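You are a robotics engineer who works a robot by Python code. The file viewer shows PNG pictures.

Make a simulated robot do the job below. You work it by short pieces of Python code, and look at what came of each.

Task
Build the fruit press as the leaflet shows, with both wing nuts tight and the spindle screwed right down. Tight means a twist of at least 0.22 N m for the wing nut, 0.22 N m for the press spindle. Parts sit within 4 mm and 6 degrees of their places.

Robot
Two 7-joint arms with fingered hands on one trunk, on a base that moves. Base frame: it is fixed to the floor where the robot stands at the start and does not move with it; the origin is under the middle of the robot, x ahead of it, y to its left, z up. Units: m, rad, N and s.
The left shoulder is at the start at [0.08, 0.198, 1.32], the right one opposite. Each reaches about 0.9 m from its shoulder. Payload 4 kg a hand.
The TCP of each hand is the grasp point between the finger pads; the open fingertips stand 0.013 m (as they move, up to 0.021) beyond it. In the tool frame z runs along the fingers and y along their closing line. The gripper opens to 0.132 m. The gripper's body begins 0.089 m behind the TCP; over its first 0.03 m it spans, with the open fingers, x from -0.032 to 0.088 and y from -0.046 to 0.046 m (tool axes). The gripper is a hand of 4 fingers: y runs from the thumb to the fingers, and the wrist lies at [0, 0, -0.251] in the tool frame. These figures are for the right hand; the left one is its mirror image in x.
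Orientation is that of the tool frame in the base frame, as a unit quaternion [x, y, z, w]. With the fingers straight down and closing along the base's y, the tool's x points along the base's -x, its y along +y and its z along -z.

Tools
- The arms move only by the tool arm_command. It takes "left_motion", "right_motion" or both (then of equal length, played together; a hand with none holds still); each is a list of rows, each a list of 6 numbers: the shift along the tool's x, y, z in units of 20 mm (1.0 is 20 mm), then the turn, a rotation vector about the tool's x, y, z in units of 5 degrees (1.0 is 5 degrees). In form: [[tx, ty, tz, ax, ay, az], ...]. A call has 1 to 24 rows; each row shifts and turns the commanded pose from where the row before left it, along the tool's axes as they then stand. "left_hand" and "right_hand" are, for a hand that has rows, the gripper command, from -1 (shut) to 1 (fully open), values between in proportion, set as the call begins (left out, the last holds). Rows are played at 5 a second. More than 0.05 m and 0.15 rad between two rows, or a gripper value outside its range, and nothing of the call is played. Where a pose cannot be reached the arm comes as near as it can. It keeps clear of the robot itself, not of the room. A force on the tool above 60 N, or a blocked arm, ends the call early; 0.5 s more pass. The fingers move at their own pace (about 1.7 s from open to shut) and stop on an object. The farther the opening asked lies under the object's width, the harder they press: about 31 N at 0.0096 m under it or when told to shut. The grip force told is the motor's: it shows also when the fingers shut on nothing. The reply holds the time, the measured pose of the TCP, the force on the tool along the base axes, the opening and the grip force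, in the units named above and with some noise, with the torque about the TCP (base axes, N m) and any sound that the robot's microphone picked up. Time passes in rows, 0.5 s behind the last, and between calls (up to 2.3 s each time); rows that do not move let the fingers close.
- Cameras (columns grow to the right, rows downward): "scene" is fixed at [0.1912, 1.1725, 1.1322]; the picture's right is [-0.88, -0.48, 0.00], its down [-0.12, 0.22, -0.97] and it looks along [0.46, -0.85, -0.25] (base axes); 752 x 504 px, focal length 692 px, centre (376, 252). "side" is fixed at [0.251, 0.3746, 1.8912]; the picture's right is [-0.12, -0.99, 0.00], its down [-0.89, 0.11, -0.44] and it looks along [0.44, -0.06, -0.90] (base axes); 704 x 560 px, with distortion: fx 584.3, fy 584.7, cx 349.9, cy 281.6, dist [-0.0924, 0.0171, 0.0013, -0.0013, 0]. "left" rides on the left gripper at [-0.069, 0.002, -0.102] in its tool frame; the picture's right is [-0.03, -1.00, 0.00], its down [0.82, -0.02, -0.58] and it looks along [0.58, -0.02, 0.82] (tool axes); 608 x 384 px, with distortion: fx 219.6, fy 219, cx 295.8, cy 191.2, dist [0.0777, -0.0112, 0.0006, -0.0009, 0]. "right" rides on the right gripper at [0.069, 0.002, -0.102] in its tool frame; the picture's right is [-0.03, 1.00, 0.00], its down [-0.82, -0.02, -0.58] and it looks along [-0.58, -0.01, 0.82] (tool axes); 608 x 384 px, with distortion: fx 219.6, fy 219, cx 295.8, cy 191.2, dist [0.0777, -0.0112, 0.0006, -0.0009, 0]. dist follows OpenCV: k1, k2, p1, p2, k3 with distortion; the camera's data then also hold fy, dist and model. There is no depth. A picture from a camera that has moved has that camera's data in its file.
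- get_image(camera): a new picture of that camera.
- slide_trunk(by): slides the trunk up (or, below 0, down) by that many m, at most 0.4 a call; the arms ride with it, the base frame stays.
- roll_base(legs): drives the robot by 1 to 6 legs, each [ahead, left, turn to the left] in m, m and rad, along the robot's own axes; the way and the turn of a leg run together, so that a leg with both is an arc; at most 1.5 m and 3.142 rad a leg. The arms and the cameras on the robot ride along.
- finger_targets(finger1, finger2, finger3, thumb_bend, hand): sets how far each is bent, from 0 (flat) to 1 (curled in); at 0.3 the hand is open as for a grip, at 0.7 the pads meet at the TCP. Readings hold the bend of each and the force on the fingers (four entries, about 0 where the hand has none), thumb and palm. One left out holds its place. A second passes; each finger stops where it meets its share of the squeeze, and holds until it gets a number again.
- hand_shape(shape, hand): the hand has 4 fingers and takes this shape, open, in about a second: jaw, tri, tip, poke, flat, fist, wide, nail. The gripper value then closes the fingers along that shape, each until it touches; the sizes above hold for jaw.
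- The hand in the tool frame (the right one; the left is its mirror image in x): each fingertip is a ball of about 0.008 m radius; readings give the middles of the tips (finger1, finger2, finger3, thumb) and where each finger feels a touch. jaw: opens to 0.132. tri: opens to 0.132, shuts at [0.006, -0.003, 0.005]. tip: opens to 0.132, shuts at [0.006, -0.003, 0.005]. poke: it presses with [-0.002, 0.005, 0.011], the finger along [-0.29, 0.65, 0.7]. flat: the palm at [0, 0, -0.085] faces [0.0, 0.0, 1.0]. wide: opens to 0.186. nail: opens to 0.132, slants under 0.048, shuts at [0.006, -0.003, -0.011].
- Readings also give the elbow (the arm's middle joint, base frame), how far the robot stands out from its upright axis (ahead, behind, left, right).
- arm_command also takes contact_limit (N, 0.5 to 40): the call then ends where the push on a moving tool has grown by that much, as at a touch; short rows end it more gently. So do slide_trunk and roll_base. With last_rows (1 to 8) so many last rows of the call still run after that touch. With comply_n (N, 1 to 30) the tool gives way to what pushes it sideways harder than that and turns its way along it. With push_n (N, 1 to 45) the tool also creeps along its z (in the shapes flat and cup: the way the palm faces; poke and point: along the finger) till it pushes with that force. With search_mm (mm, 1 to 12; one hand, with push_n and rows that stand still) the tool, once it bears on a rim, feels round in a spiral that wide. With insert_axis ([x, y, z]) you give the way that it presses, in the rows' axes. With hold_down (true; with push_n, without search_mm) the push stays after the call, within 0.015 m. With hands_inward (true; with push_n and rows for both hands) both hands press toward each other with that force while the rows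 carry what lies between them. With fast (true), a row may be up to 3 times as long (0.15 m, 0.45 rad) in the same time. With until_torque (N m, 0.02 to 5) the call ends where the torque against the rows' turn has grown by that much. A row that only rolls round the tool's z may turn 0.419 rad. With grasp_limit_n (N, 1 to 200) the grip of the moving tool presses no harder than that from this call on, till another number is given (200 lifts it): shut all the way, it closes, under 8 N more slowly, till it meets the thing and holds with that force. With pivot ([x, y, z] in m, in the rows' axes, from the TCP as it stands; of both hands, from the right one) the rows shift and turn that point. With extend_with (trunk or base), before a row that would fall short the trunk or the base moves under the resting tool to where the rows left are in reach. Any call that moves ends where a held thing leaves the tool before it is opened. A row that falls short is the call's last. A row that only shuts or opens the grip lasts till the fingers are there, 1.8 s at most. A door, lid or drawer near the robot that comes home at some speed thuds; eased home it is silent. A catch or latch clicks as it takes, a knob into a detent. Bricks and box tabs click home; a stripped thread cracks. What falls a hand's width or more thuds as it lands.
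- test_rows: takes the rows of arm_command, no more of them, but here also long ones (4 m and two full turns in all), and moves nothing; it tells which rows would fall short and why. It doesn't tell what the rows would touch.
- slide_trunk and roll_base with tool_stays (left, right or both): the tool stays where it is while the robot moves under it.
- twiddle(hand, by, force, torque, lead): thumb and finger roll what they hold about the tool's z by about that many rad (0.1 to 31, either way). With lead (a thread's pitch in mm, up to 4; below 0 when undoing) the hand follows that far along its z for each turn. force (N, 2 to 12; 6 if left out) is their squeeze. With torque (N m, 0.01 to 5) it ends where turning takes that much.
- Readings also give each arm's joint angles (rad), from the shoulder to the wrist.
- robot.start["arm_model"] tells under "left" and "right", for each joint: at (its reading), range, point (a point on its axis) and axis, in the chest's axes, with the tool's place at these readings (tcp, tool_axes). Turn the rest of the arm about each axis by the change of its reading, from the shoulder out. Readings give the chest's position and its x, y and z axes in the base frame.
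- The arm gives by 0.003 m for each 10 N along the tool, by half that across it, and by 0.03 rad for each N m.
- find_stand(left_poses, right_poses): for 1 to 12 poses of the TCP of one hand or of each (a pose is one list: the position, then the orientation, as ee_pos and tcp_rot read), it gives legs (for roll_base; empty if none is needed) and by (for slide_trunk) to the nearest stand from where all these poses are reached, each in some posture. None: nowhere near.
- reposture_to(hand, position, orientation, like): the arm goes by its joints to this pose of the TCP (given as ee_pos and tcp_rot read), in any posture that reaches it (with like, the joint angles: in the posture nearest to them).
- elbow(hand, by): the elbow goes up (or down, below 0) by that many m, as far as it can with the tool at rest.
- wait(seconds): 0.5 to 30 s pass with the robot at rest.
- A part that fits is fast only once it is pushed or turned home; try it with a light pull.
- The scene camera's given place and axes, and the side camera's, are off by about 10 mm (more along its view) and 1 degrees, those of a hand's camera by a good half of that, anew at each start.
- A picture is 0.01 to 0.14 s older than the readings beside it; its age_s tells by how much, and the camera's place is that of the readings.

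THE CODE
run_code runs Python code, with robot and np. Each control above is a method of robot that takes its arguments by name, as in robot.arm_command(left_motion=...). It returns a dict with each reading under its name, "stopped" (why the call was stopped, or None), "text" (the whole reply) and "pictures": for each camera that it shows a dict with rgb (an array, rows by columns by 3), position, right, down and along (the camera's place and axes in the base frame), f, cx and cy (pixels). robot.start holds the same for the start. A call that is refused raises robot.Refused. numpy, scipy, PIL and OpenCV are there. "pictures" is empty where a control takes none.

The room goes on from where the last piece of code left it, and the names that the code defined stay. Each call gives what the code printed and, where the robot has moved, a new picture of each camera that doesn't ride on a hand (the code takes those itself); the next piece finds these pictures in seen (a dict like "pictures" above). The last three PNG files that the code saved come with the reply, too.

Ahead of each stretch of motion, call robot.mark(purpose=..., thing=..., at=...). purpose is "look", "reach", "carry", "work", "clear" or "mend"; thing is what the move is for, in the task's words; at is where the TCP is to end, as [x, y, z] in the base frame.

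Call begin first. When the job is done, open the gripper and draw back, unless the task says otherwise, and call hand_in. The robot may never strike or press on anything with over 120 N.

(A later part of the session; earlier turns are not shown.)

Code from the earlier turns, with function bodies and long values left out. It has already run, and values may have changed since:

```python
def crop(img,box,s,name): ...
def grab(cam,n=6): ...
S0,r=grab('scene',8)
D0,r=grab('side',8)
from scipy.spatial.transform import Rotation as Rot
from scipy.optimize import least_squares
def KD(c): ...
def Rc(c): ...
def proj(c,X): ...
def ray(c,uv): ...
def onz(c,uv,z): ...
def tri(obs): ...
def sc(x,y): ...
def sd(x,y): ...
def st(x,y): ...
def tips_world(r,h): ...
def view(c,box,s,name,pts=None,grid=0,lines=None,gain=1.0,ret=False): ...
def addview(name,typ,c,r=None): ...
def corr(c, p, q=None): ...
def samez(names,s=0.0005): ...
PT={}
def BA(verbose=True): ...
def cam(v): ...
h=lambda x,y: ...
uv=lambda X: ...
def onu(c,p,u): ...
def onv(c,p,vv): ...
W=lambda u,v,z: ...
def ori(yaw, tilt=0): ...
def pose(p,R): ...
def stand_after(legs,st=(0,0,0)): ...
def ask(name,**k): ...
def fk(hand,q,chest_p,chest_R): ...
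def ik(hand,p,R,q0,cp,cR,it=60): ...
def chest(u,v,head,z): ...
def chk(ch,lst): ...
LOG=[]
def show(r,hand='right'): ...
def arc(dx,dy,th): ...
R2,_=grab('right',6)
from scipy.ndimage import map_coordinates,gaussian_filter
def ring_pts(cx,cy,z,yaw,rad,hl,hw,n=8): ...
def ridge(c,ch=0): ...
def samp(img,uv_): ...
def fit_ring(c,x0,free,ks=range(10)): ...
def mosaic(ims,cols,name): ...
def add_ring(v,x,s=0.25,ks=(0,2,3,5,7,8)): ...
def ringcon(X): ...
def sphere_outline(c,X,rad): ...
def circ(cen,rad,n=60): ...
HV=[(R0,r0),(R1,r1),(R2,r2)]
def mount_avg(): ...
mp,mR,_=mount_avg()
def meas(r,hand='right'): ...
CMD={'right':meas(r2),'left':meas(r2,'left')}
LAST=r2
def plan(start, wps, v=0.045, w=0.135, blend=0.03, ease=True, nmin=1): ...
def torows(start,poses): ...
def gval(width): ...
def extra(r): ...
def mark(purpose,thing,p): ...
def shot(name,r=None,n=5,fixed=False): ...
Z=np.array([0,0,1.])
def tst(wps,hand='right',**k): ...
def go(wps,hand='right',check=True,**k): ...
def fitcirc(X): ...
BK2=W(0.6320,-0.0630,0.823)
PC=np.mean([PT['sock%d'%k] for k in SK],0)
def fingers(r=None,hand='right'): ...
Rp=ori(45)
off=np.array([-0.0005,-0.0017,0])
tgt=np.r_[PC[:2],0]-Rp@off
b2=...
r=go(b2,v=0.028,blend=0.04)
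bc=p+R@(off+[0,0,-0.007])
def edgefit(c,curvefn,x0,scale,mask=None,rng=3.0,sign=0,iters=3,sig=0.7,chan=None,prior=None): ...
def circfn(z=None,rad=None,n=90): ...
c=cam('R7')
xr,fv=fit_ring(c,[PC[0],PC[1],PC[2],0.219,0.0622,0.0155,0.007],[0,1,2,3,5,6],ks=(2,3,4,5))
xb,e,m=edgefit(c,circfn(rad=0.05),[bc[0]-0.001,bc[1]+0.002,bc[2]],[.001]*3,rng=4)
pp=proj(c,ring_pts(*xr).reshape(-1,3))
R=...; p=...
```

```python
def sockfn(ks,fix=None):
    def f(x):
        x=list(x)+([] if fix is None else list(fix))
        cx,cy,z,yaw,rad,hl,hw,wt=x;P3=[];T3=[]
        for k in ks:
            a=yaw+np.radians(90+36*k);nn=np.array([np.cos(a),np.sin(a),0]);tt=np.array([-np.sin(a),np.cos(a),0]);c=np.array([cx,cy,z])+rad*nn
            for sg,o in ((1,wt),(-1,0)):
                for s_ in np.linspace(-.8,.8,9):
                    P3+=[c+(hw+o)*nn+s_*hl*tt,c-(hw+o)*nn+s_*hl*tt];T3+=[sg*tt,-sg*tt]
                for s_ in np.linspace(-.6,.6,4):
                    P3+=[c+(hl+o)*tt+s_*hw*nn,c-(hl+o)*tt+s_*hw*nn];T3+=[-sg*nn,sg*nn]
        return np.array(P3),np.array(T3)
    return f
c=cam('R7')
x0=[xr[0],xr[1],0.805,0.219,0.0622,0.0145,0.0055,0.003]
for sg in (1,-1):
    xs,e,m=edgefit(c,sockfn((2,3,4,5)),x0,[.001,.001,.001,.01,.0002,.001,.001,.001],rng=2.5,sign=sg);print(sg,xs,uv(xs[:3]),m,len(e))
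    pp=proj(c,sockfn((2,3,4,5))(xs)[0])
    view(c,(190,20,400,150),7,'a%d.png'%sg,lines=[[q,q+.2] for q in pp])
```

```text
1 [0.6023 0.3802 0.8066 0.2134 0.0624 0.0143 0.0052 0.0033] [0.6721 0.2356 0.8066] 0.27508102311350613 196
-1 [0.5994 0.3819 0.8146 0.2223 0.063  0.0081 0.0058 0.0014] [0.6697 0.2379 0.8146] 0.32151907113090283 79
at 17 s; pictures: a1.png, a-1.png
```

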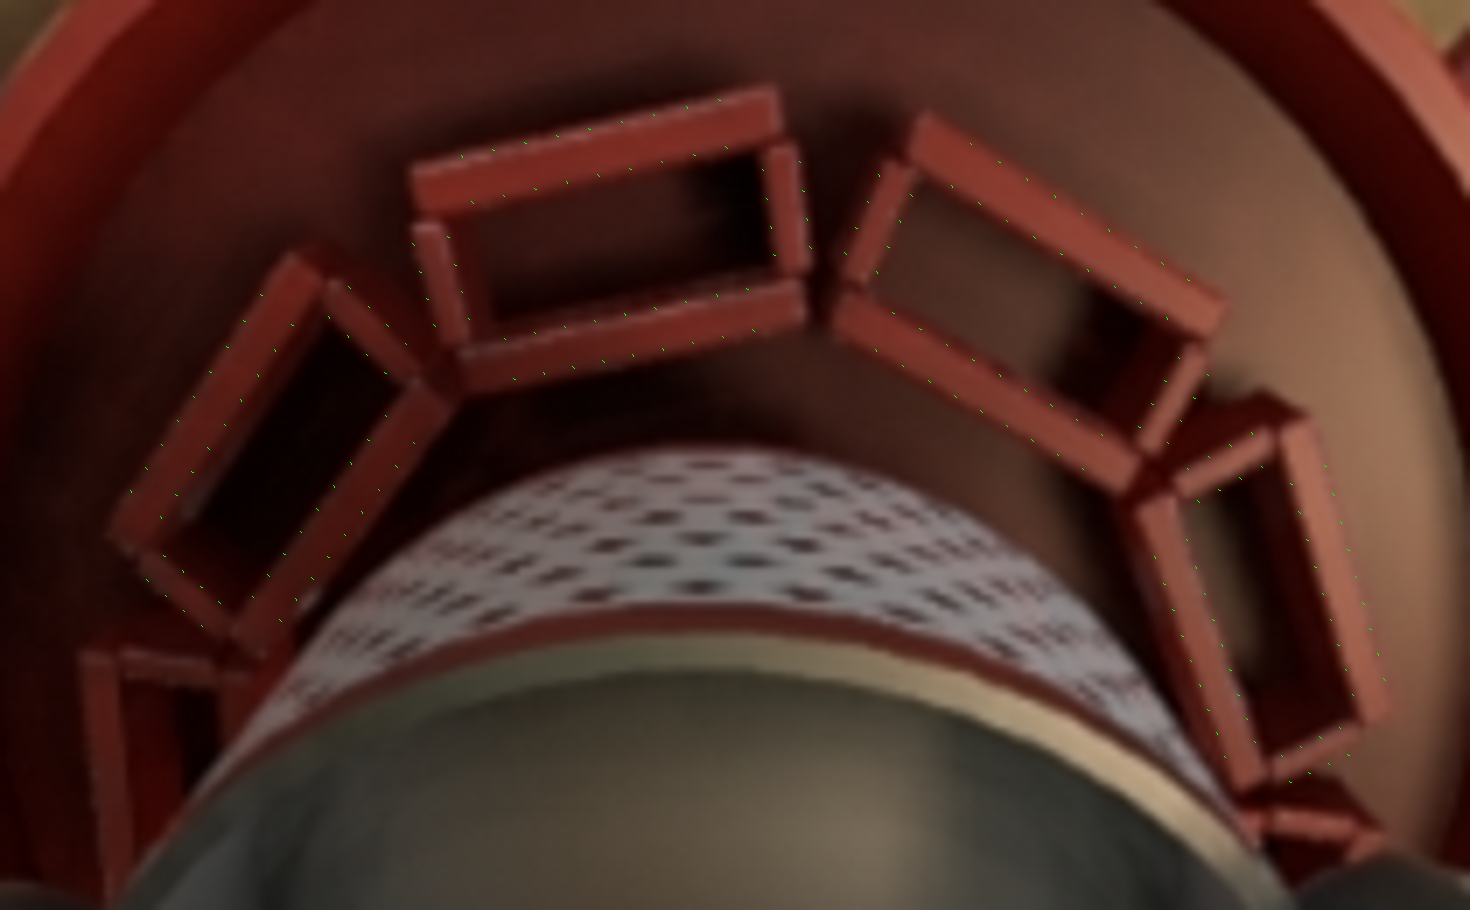

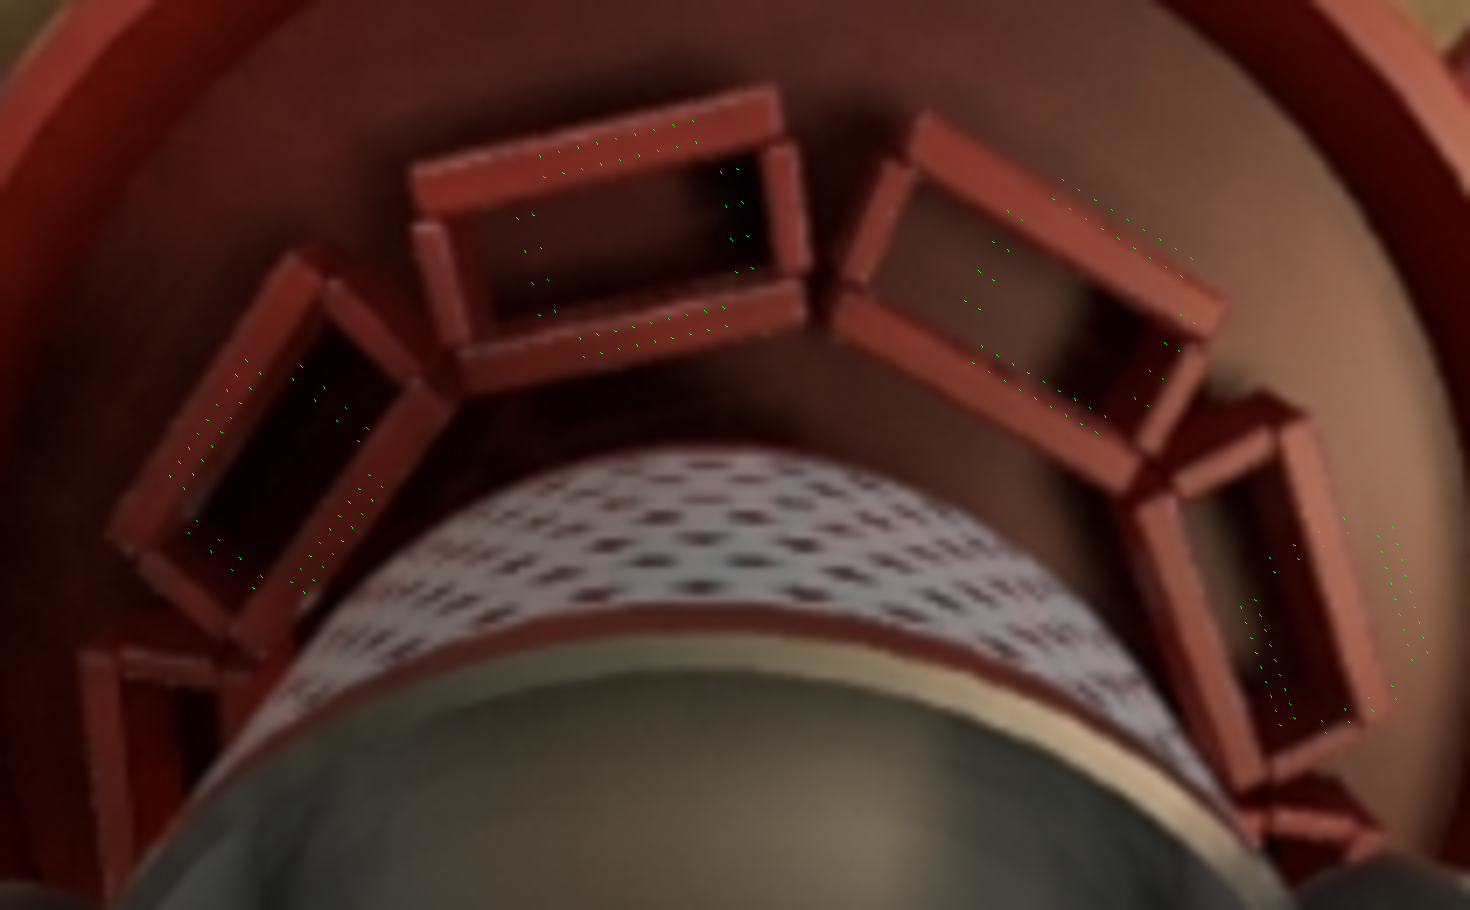

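```python
p0,R0c=CMD['right'];p1=p0+W(-0.002,-0.001,0)
r=go([(p1-0.01*Z,R0c),(np.r_[p1[:2],0.829],R0c)],v=0.005,ease=False,blend=0.003,contact_limit=4);fingers()
c=shot('R8')
view(c,(120,0,490,300),3.8,'a.png',grid=20)
```

```text
t 19.4 stop stopped in row 9 (right hand): the force on the tool changed by as much as was asked; the commanded pose now lies on the row's line, as far along as the tool got uvz [0.6698 0.2346 0.8394] F [-1.1, -0.3, -0.3] T [0.0, 0.06, -0.01] w 0.0855 g 14.0 q [-0.18, 0.262, 0.557, 0.955, 2.353, 2.21, 1.009]
  err mm [0. 0. 0.] deg [0. 0. 0.] {'right_touch': [[0.0163, 0.045, 0.0054], [-0.0166, 0.0453, 0.0051], [-0.0171, -0.0482, 0.0058], [0.0171, -0.047, 0.0051]], "right joints allow a turn about the tool's z of": [2.094, -4.189], 'stopped in row 9 (right hand)': "the force on the tool changed by as much as was asked; the commanded pose now lies on the row's line, as far along as the tool got"}
  bend [0.45, 0.45, 0.43, 0.44] forces [11.8, 13.0, 12.2, 0.1, 12.2, 0.0] tips [[0.0176, 0.0491, 0.0053], [-0.0185, 0.0509, 0.0051], [-0.0179, -0.0529, 0.0061], [0.0192, -0.051, 0.0048]] touch [[0.0163, 0.045, 0.0054], [-0.0166, 0.0453, 0.0051], [-0.0171, -0.0482, 0.0058], [0.0171, -0.047, 0.0051]]
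at 19 s; pictures: scene, side, a.png
```

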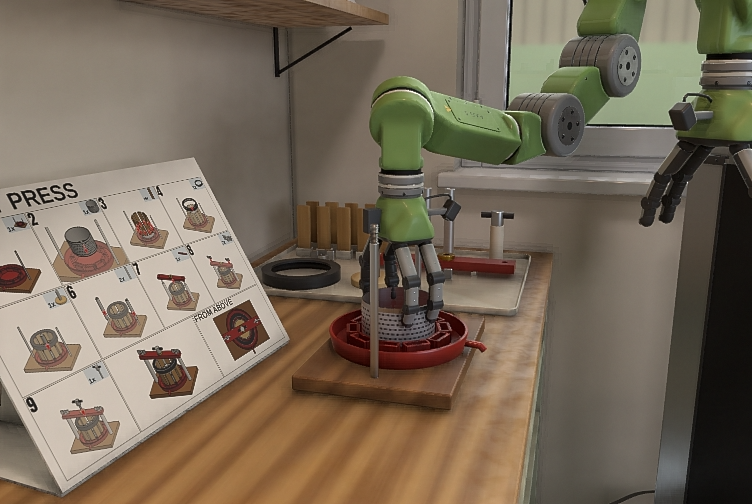

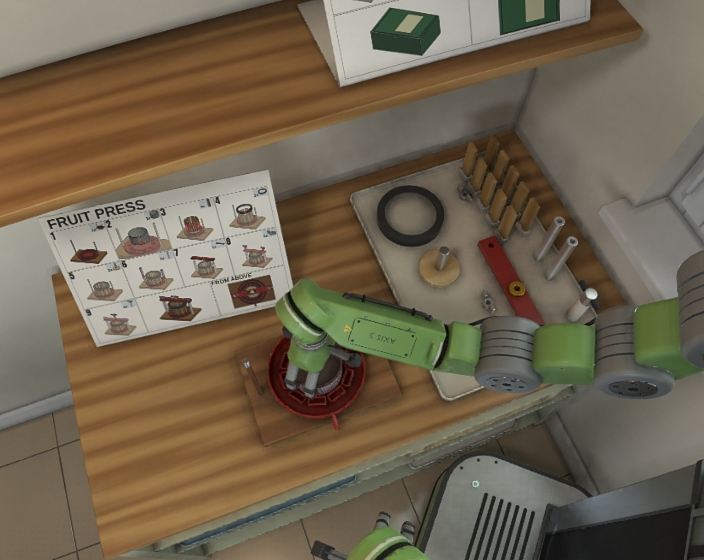

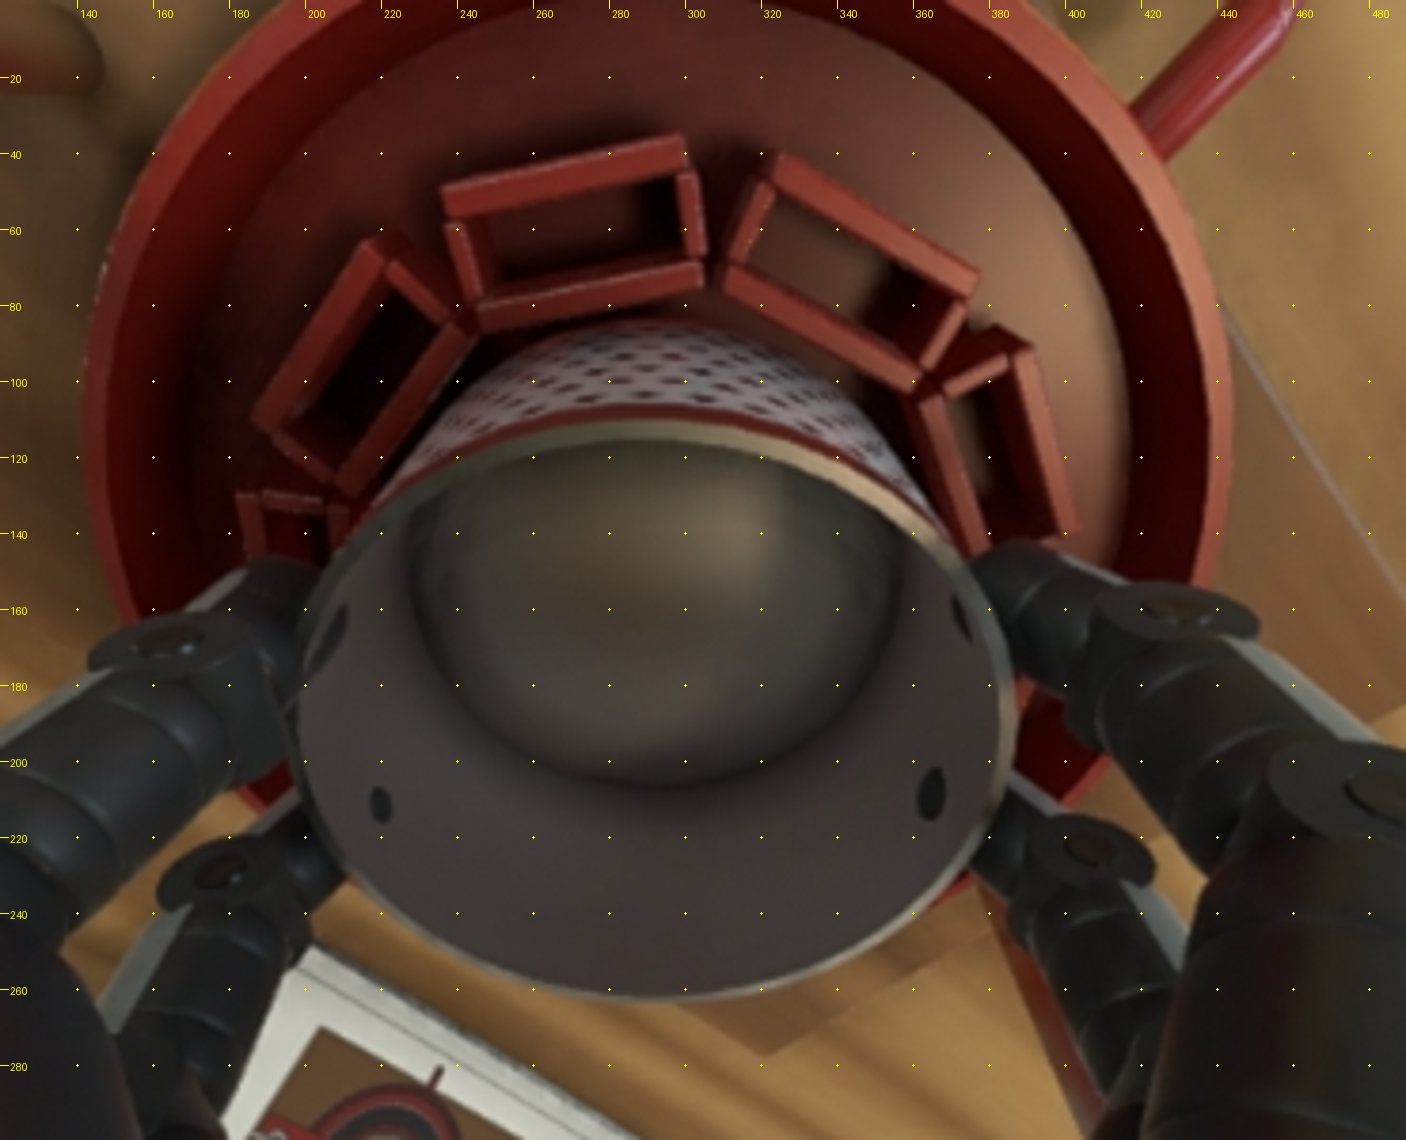

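```python
CMD['right']=(np.r_[p1[:2],meas(LAST)[0][2]],R0c)
c=cam('R8')
xs8,e,m=edgefit(c,sockfn((2,3,4,5),fix=[0.0622,0.0143,0.0052,0.0033]),xs[:4],[.001,.001,.001,.01],rng=3.5,sign=1);print(uv(xs8[:3]),xs8[3],m,len(e))
xs7,e,m=edgefit(cam('R7'),sockfn((2,3,4,5),fix=[0.0622,0.0143,0.0052,0.0033]),xs[:4],[.001,.001,.001,.01],rng=3.5,sign=1);print(uv(xs7[:3]),xs7[3],m,len(e))
xb8,e,m=edgefit(c,circfn(rad=0.05),xb+W(-0.002,-0.001,-0.032),[.001]*3,rng=4);print(uv(xb8),m)
def _go(wps,grip=None,hand='right',hold=0,v=0.045,w=0.135,blend=0.03,ease=True,nmin=1,quiet=False,poses=None,**kw):
    global LAST
    if poses is None: poses=plan(CMD[hand],wps,v,w,blend,ease,nmin) if wps else []
    poses=list(poses)+[poses[-1] if poses else CMD[hand]]*hold
    k=int(np.ceil(len(poses)/24));m=int(np.ceil(len(poses)/k))
    for i in range(0,len(poses),m):
        ch=poses[i:i+m];a={hand+'_motion':torows(CMD[hand],ch)}
        if grip is not None:a[hand+'_hand']=grip
        r=robot.arm_command(**a,**kw);LOG.append(r);LAST=r
        pm,Rm=meas(r,hand)
        if r['stopped'] and "on the row's line" in r['stopped'] and 'push_n' not in kw and 'comply_n' not in kw:
            L=[CMD[hand]]+ch;best=None
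            for (pa,Ra),(pb,Rb) in zip(L[:-1],L[1:]):
                d=pb-pa;t=np.clip((pm-pa)@d/(d@d+1e-12),0,1);e=np.linalg.norm(pa+t*d-pm)
                if best is None or e<best[0]: best=(e,pa+t*d,Ra@Rot.from_rotvec(t*Rot.from_matrix(Ra.T@Rb).as_rotvec()).as_matrix())
            CMD[hand]=best[1:];break
        if r['stopped'] or 'comply_n' in kw or 'search_mm' in kw:
            CMD[hand]=(pm,Rm);break
        CMD[hand]=ch[-1]
        if 'push_n' in kw:
            ax=ch[-1][1]@np.array(kw.get('insert_axis',[0,0,1.]));ax/=np.linalg.norm(ax);CMD[hand]=(ch[-1][0]+ax*((pm-ch[-1][0])@ax),ch[-1][1]);break
    p,R=meas(r,hand);r['cmd']=CMD[hand]
    if not quiet:
        show(r,hand);print('  err mm',(uv(p-CMD[hand][0])*1000).round(1),'deg',np.degrees(uv(Rot.from_matrix(R@CMD[hand][1].T).as_rotvec())).round(2),{k_:v_ for k_,v_ in extra(r).items() if not k_.startswith(('stopped','left','cmd','right_touch'))})
    return r
```

```text
[0.6698 0.2377 0.8136] 0.21161811258609536 0.5899513850767382 62
[0.672  0.2355 0.807 ] 0.21365975344742738 0.24714794924031946 198
[0.6724 0.2354 0.8464] 0.3658035060016608
at 19 s; pictures: none, as the robot has not moved
```

```python
SDIM=[0.0622,0.0143,0.0052,0.0033]
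def edgescore(c,fn,x,sign,G):
    P3,T3=fn(x);p=proj(c,P3);t=proj(c,P3+1e-4*T3)-p;t/=np.linalg.norm(t,axis=1)[:,None];n=np.c_[t[:,1],-t[:,0]]
    f=lambda q:map_coordinates(G,[q[:,1],q[:,0]],order=1,mode='nearest')
    d=f(p+0.7*n)-f(p-0.7*n);d=sign*d if sign else np.abs(d)
    return np.clip(d,-30,30).mean()
def ringfit(c,ks,x0=None,span=0.004):
    G=gaussian_filter(c['rgb'].astype(np.float32).sum(-1),0.8)
    x0=np.array(x0 if x0 is not None else [xs7[0],xs7[1],0.806,0.215]);fn=sockfn(ks,fix=SDIM)
    g=np.arange(-span,span+1e-6,0.001)
    best=max(((edgescore(c,fn,x0+[a,b,0,0],1,G),a,b) for a in g for b in g))
    return edgefit(c,fn,x0+[best[1],best[2],0,0],[.001,.001,.001,.01],rng=2.5,sign=1)
xs8,e,m=ringfit(cam('R8'),(2,3,4,5));print(uv(xs8[:3]),xs8[3],m,len(e))
```

```text
[0.6713 0.2345 0.8071] 0.21465865764595493 0.39062170263769824 190
at 19 s; pictures: none, as the robot has not moved
```

```python
p0,R0c=CMD['right']
up=np.r_[p0[:2],0.93]
mark('clear','strainer basket',up)
poses=[(p0,R0c)]*2+plan(CMD['right'],[(up,R0c)],v=0.03)
r=_go(None,poses=poses,grip=gval(0.118));fingers()
c=shot('R9',fixed=True)
mark('reach','stave',W(0.83,-0.262,0.865))
r=robot.hand_shape(shape='tip',hand='right');LAST=r;LOG.append(r);show(r);fingers()
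c2=shot('R10',fixed=True)
mosaic([view(c,(0,0,608,384),1.6,None,ret=True),view(c2,(0,0,608,384),1.6,None,ret=True)],1,'a.png')
view(cam('R10S'),(320,120,500,380),5,'b.png')
```

```text
t 22.3 stop None uvz [0.6701 0.2342 0.9313] F [0.2, -0.3, 0.4] T [0.01, 0.0, 0.02] w 0.1183 g 0.0 q [-0.182, 0.213, 0.838, 0.911, 2.101, 2.56, 0.761]
  err mm [-0.1  0.4  1.3] deg [-0.13 -0.39 -0.21] {"right joints allow a turn about the tool's z of": [2.443, -4.014]}
  bend [0.34, 0.34, 0.34, 0.34] forces [0.2, 0.0, 0.0, 0.0, 0.1, 0.1] tips [[0.0172, 0.0671, 0.0048], [-0.0184, 0.0669, 0.0053], [-0.0176, -0.0669, 0.0063], [0.018, -0.0672, 0.0044]] touch None
t 23.2 stop None uvz [0.6708 0.2329 0.9308] F [-0.8, -0.3, -0.8] T [0.0, -0.01, 0.01] w 0.131 g 0.0 q [-0.182, 0.216, 0.836, 0.908, 2.101, 2.56, 0.759]
  bend [0.3, 0.3, 0.3, 0.31] forces [0.0, 0.1, 0.0, 0.1, 0.1, 0.0] tips [[0.0179, 0.0746, 0.005], [-0.0187, 0.0742, 0.0048], [-0.0184, -0.0744, 0.0051], [0.0177, -0.0738, 0.0047]] touch None
at 23 s; pictures: scene, side, a.png, b.png
```

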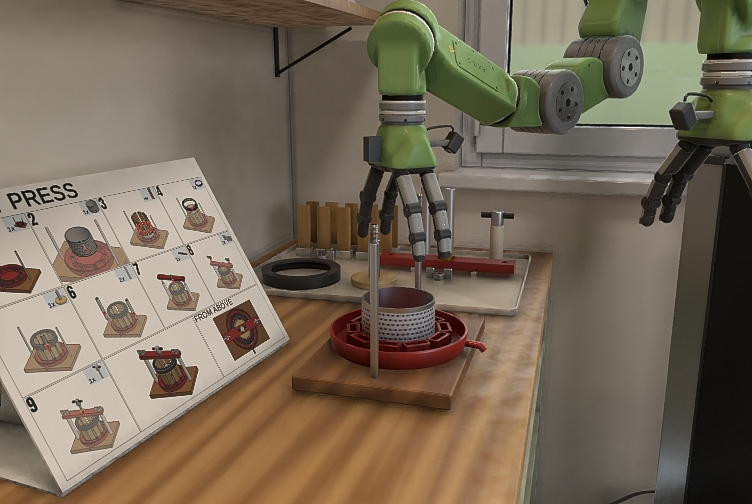

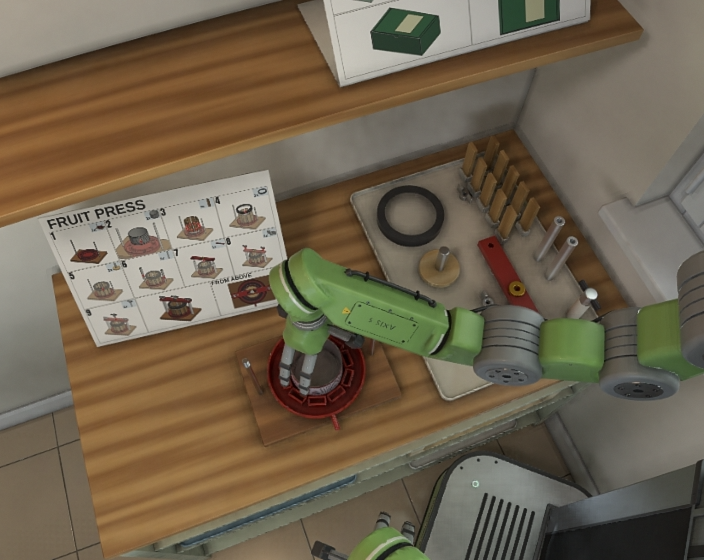

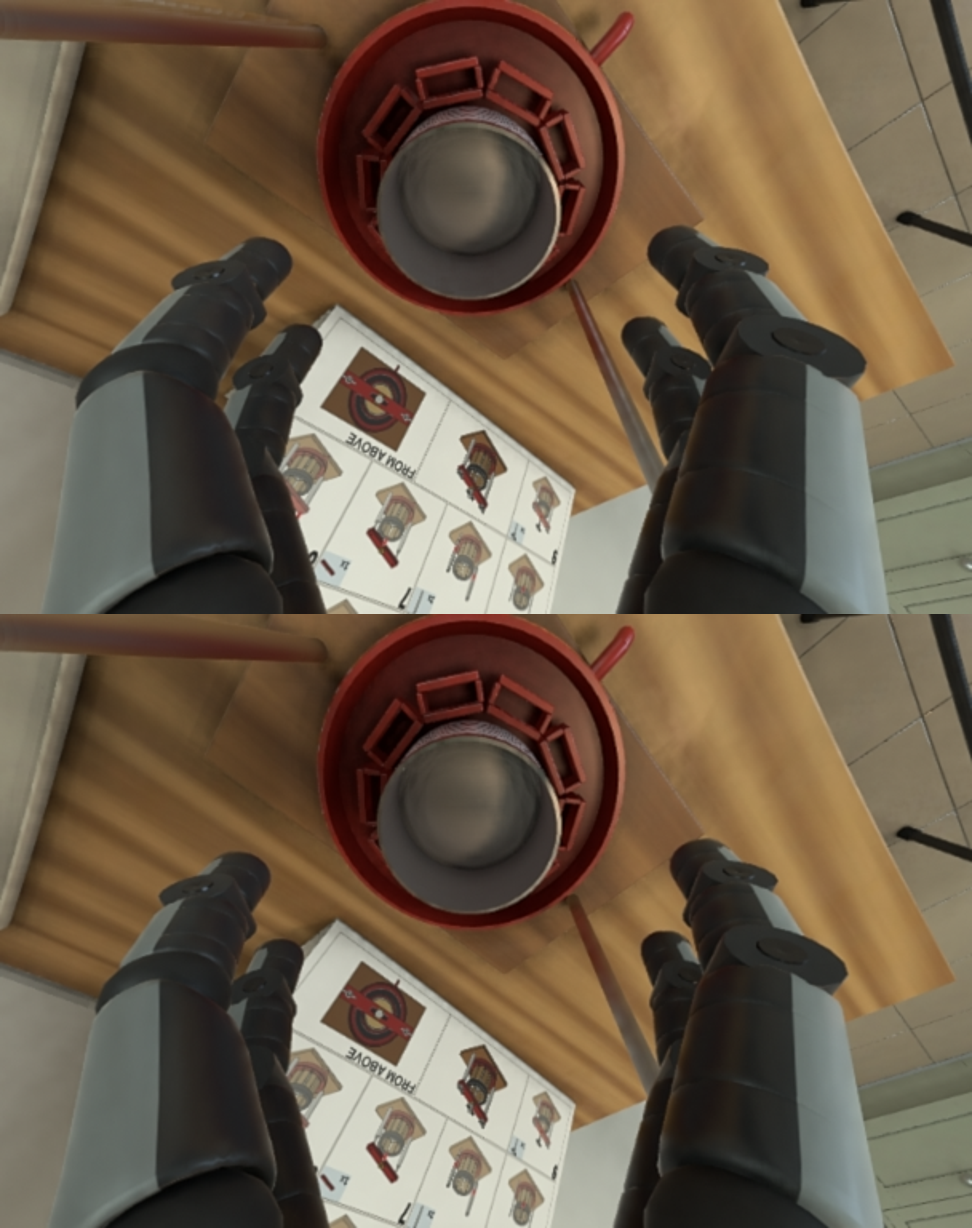

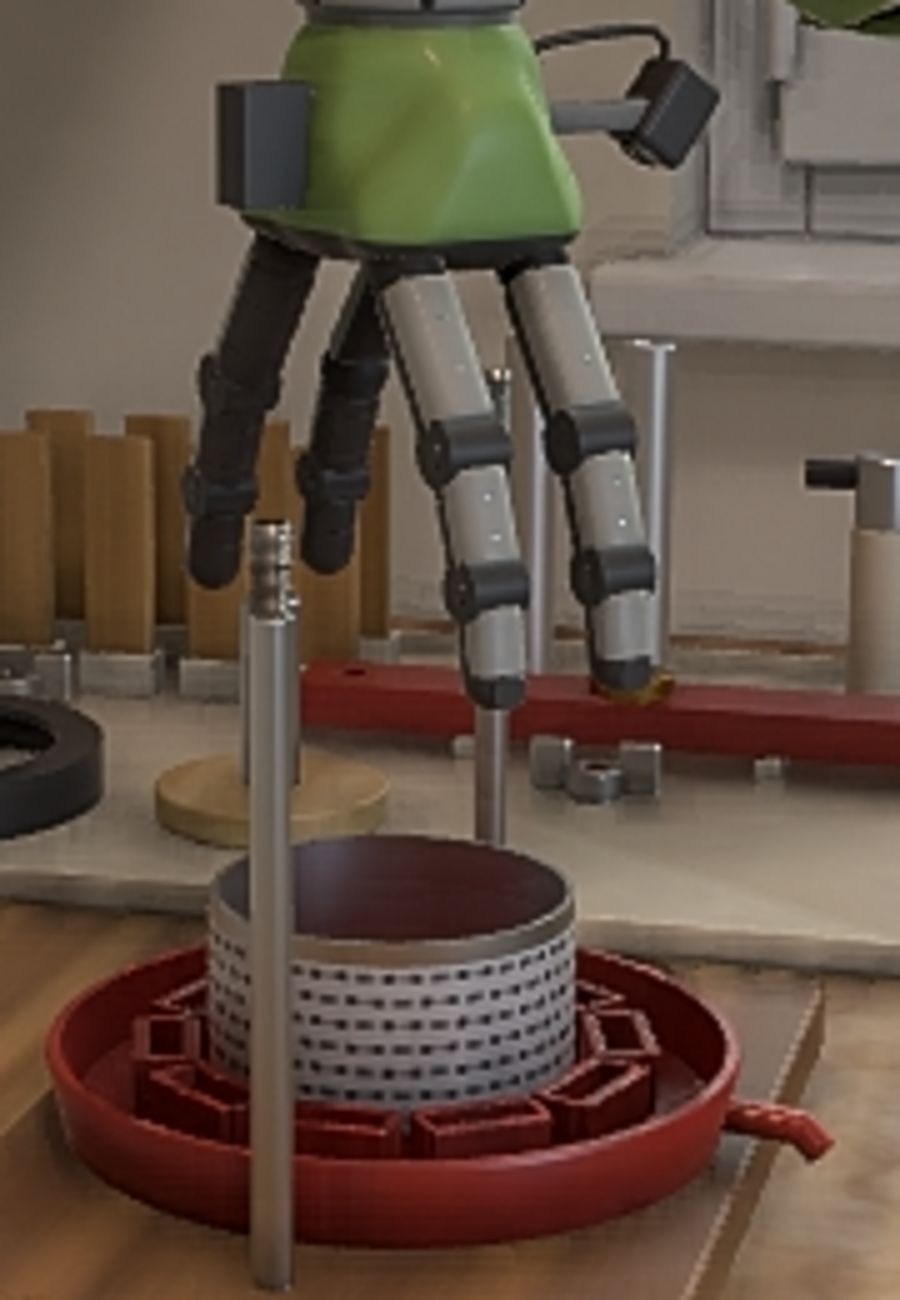

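```python
wps=[(W(0.69,0.225,0.995),ori(40)),(W(0.75,0.08,1.0),ori(25)),(W(0.785,-0.15,0.95),ori(8)),(W(0.805,-0.25,0.92),ori(0))]
t0=LAST['t'];print(len(plan(CMD['right'],wps,v=0.04,blend=0.05)))
r=go(wps,v=0.04,blend=0.05,grip=gval(0.028));fingers();print(r['t']-t0)
c=shot('R11',fixed=True)
view(c,(0,0,608,384),2.4,'a.png',grid=20,pts=proj(c,[PT[n] for n in PT if n.startswith(('stave','beam','sleeve'))]))
view(cam('R11S'),(330,60,500,290),6,'b.png')
```

```text
16
t 27.8 stop None uvz [ 0.8034 -0.2521  0.92  ] F [0.6, 0.5, 0.0] T [-0.03, 0.0, -0.03] w 0.0285 g 0.1 q [0.986, -0.262, 1.182, 1.07, 2.051, 2.634, 0.323]
  err mm [-1.6 -2.1  0. ] deg [ 0.    0.   -0.43] {"right joints allow a turn about the tool's z of": [2.793, -3.491]}
  bend [0.62, 0.62, 0.62, 0.61] forces [0.1, 0.0, 0.1, 0.1, 0.0, 0.0] tips [[0.0176, 0.022, 0.0048], [-0.0185, 0.021, 0.0053], [-0.0188, -0.0221, 0.0048], [0.0178, -0.0215, 0.0048]] touch None
4.600000000000001
at 28 s; pictures: scene, side, a.png, b.png
```

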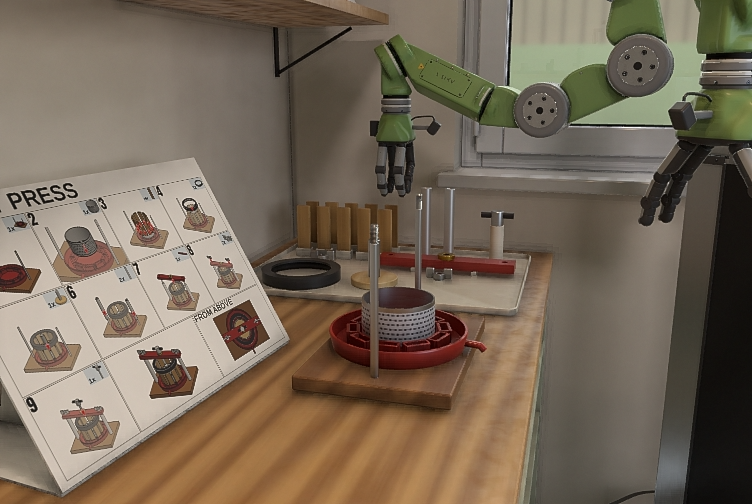

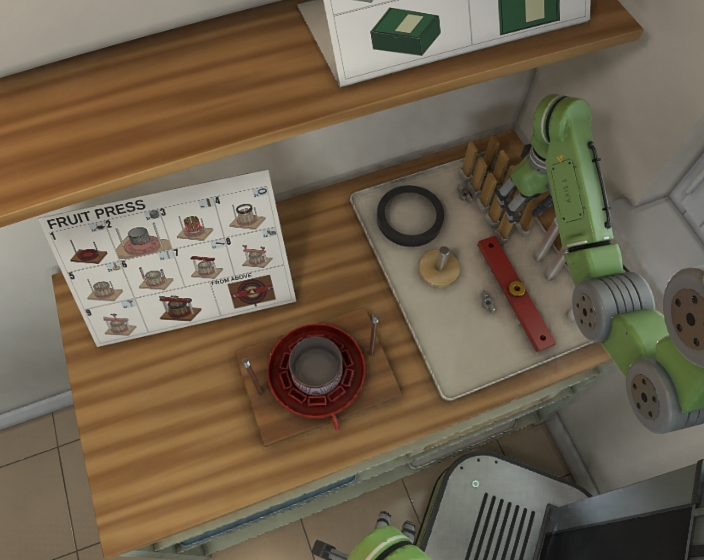

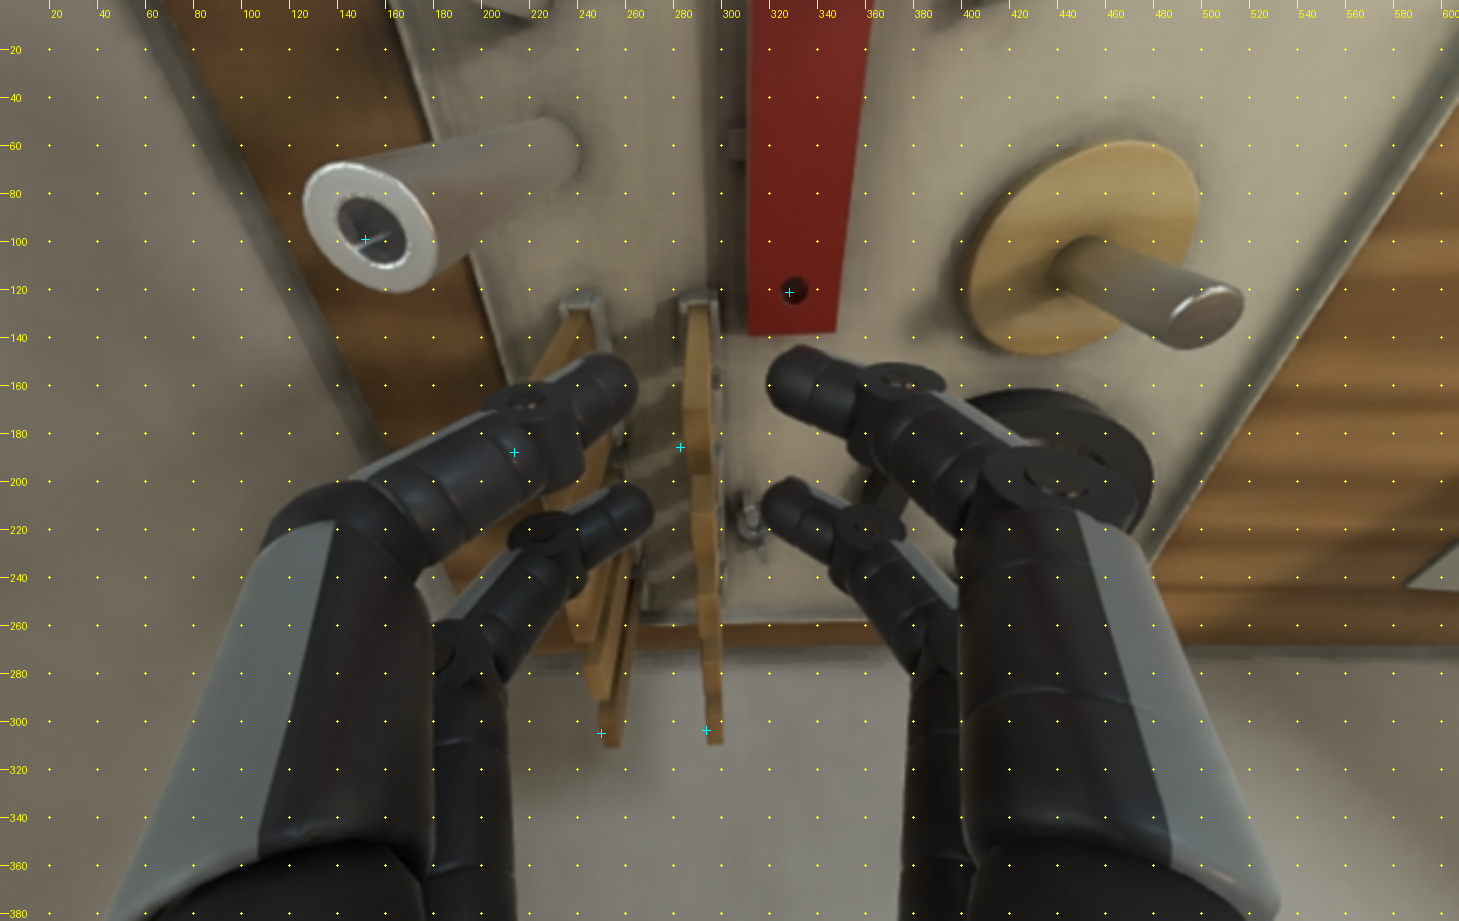

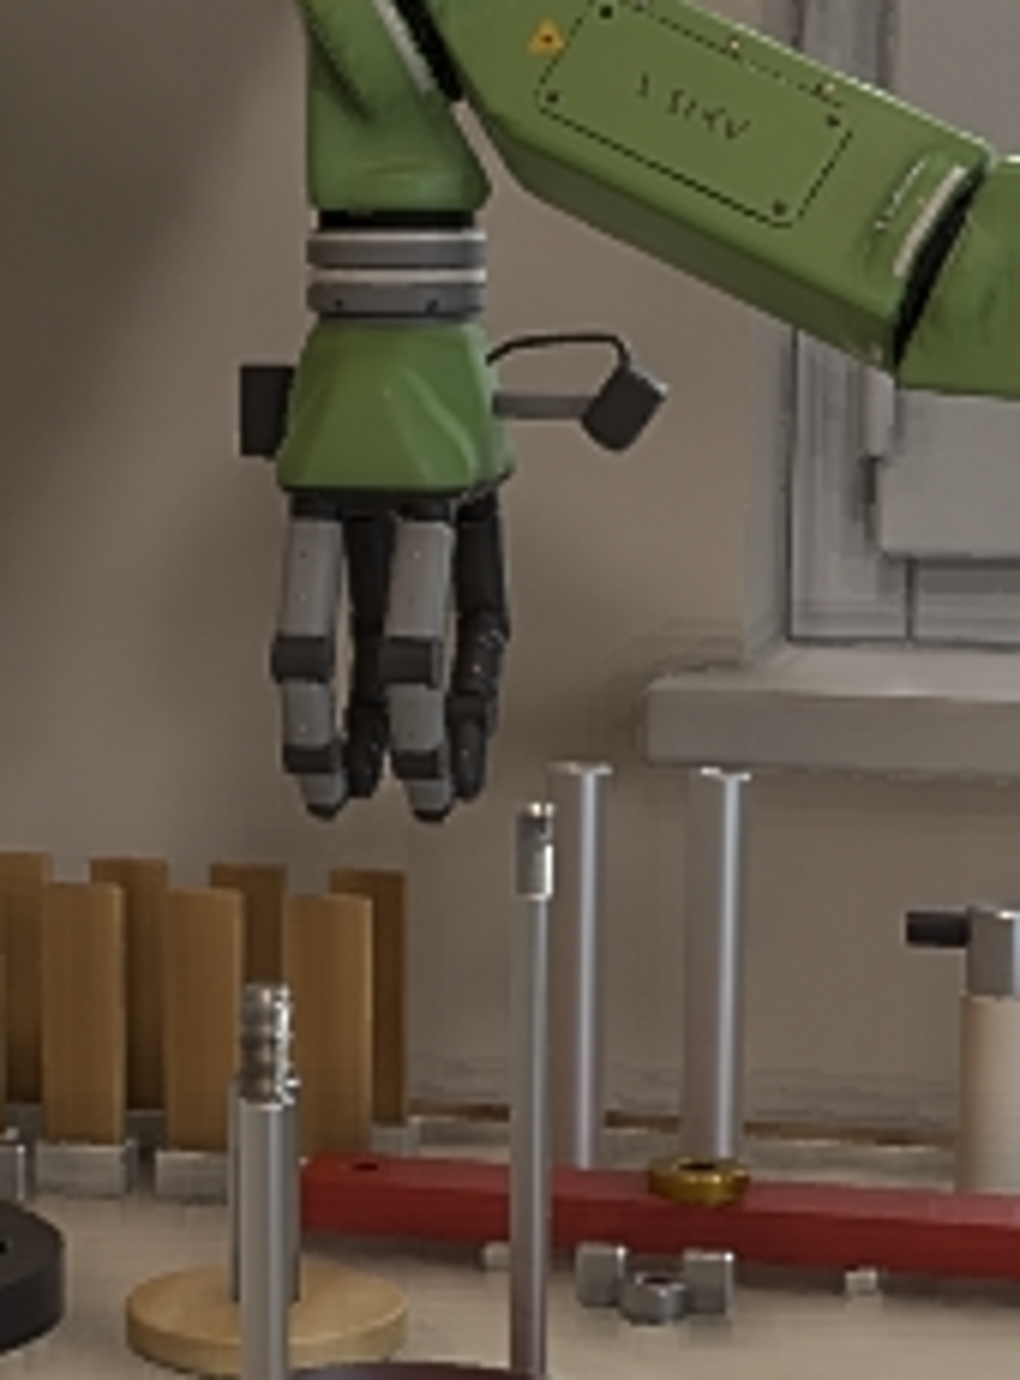

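```python
mp,mR,sd_=mount_avg();print(mp,sd_)
RT=dict(R2);RT['position']=mp;RT['right'],RT['down'],RT['along']=mR.T;addview('RT','right',RT)
ct=cam('RT')
def onx(c,p,x):
    v=ray(c,p);return c['position']+v*(x-c['position'][0])/v[0]
print('open  PIP',onx(ct,(490,211),0.029),'DIP',onx(ct,(462,162),0.028))
print('0.028 PIP',onx(ct,(440,198),0.029),'DIP',onx(ct,(372,158),0.028))
c=cam('R11')
view(c,(200,110,340,320),6.5,'a.png',grid=10,gain=1.3)
view(S0,(285,190,410,270),11,'b.png',grid=10)
view(D0,(450,125,550,245),11,'c.png',grid=10)
```

```text
[ 0.0698  0.0028 -0.1024] [0.0009 0.0009 0.0008]
open  PIP [ 0.029   0.058  -0.0509] DIP [ 0.028   0.0694 -0.0197]
0.028 PIP [ 0.029   0.048  -0.0444] DIP [ 0.028   0.036  -0.0135]
at 28 s; pictures: a.png, b.png, c.png
```

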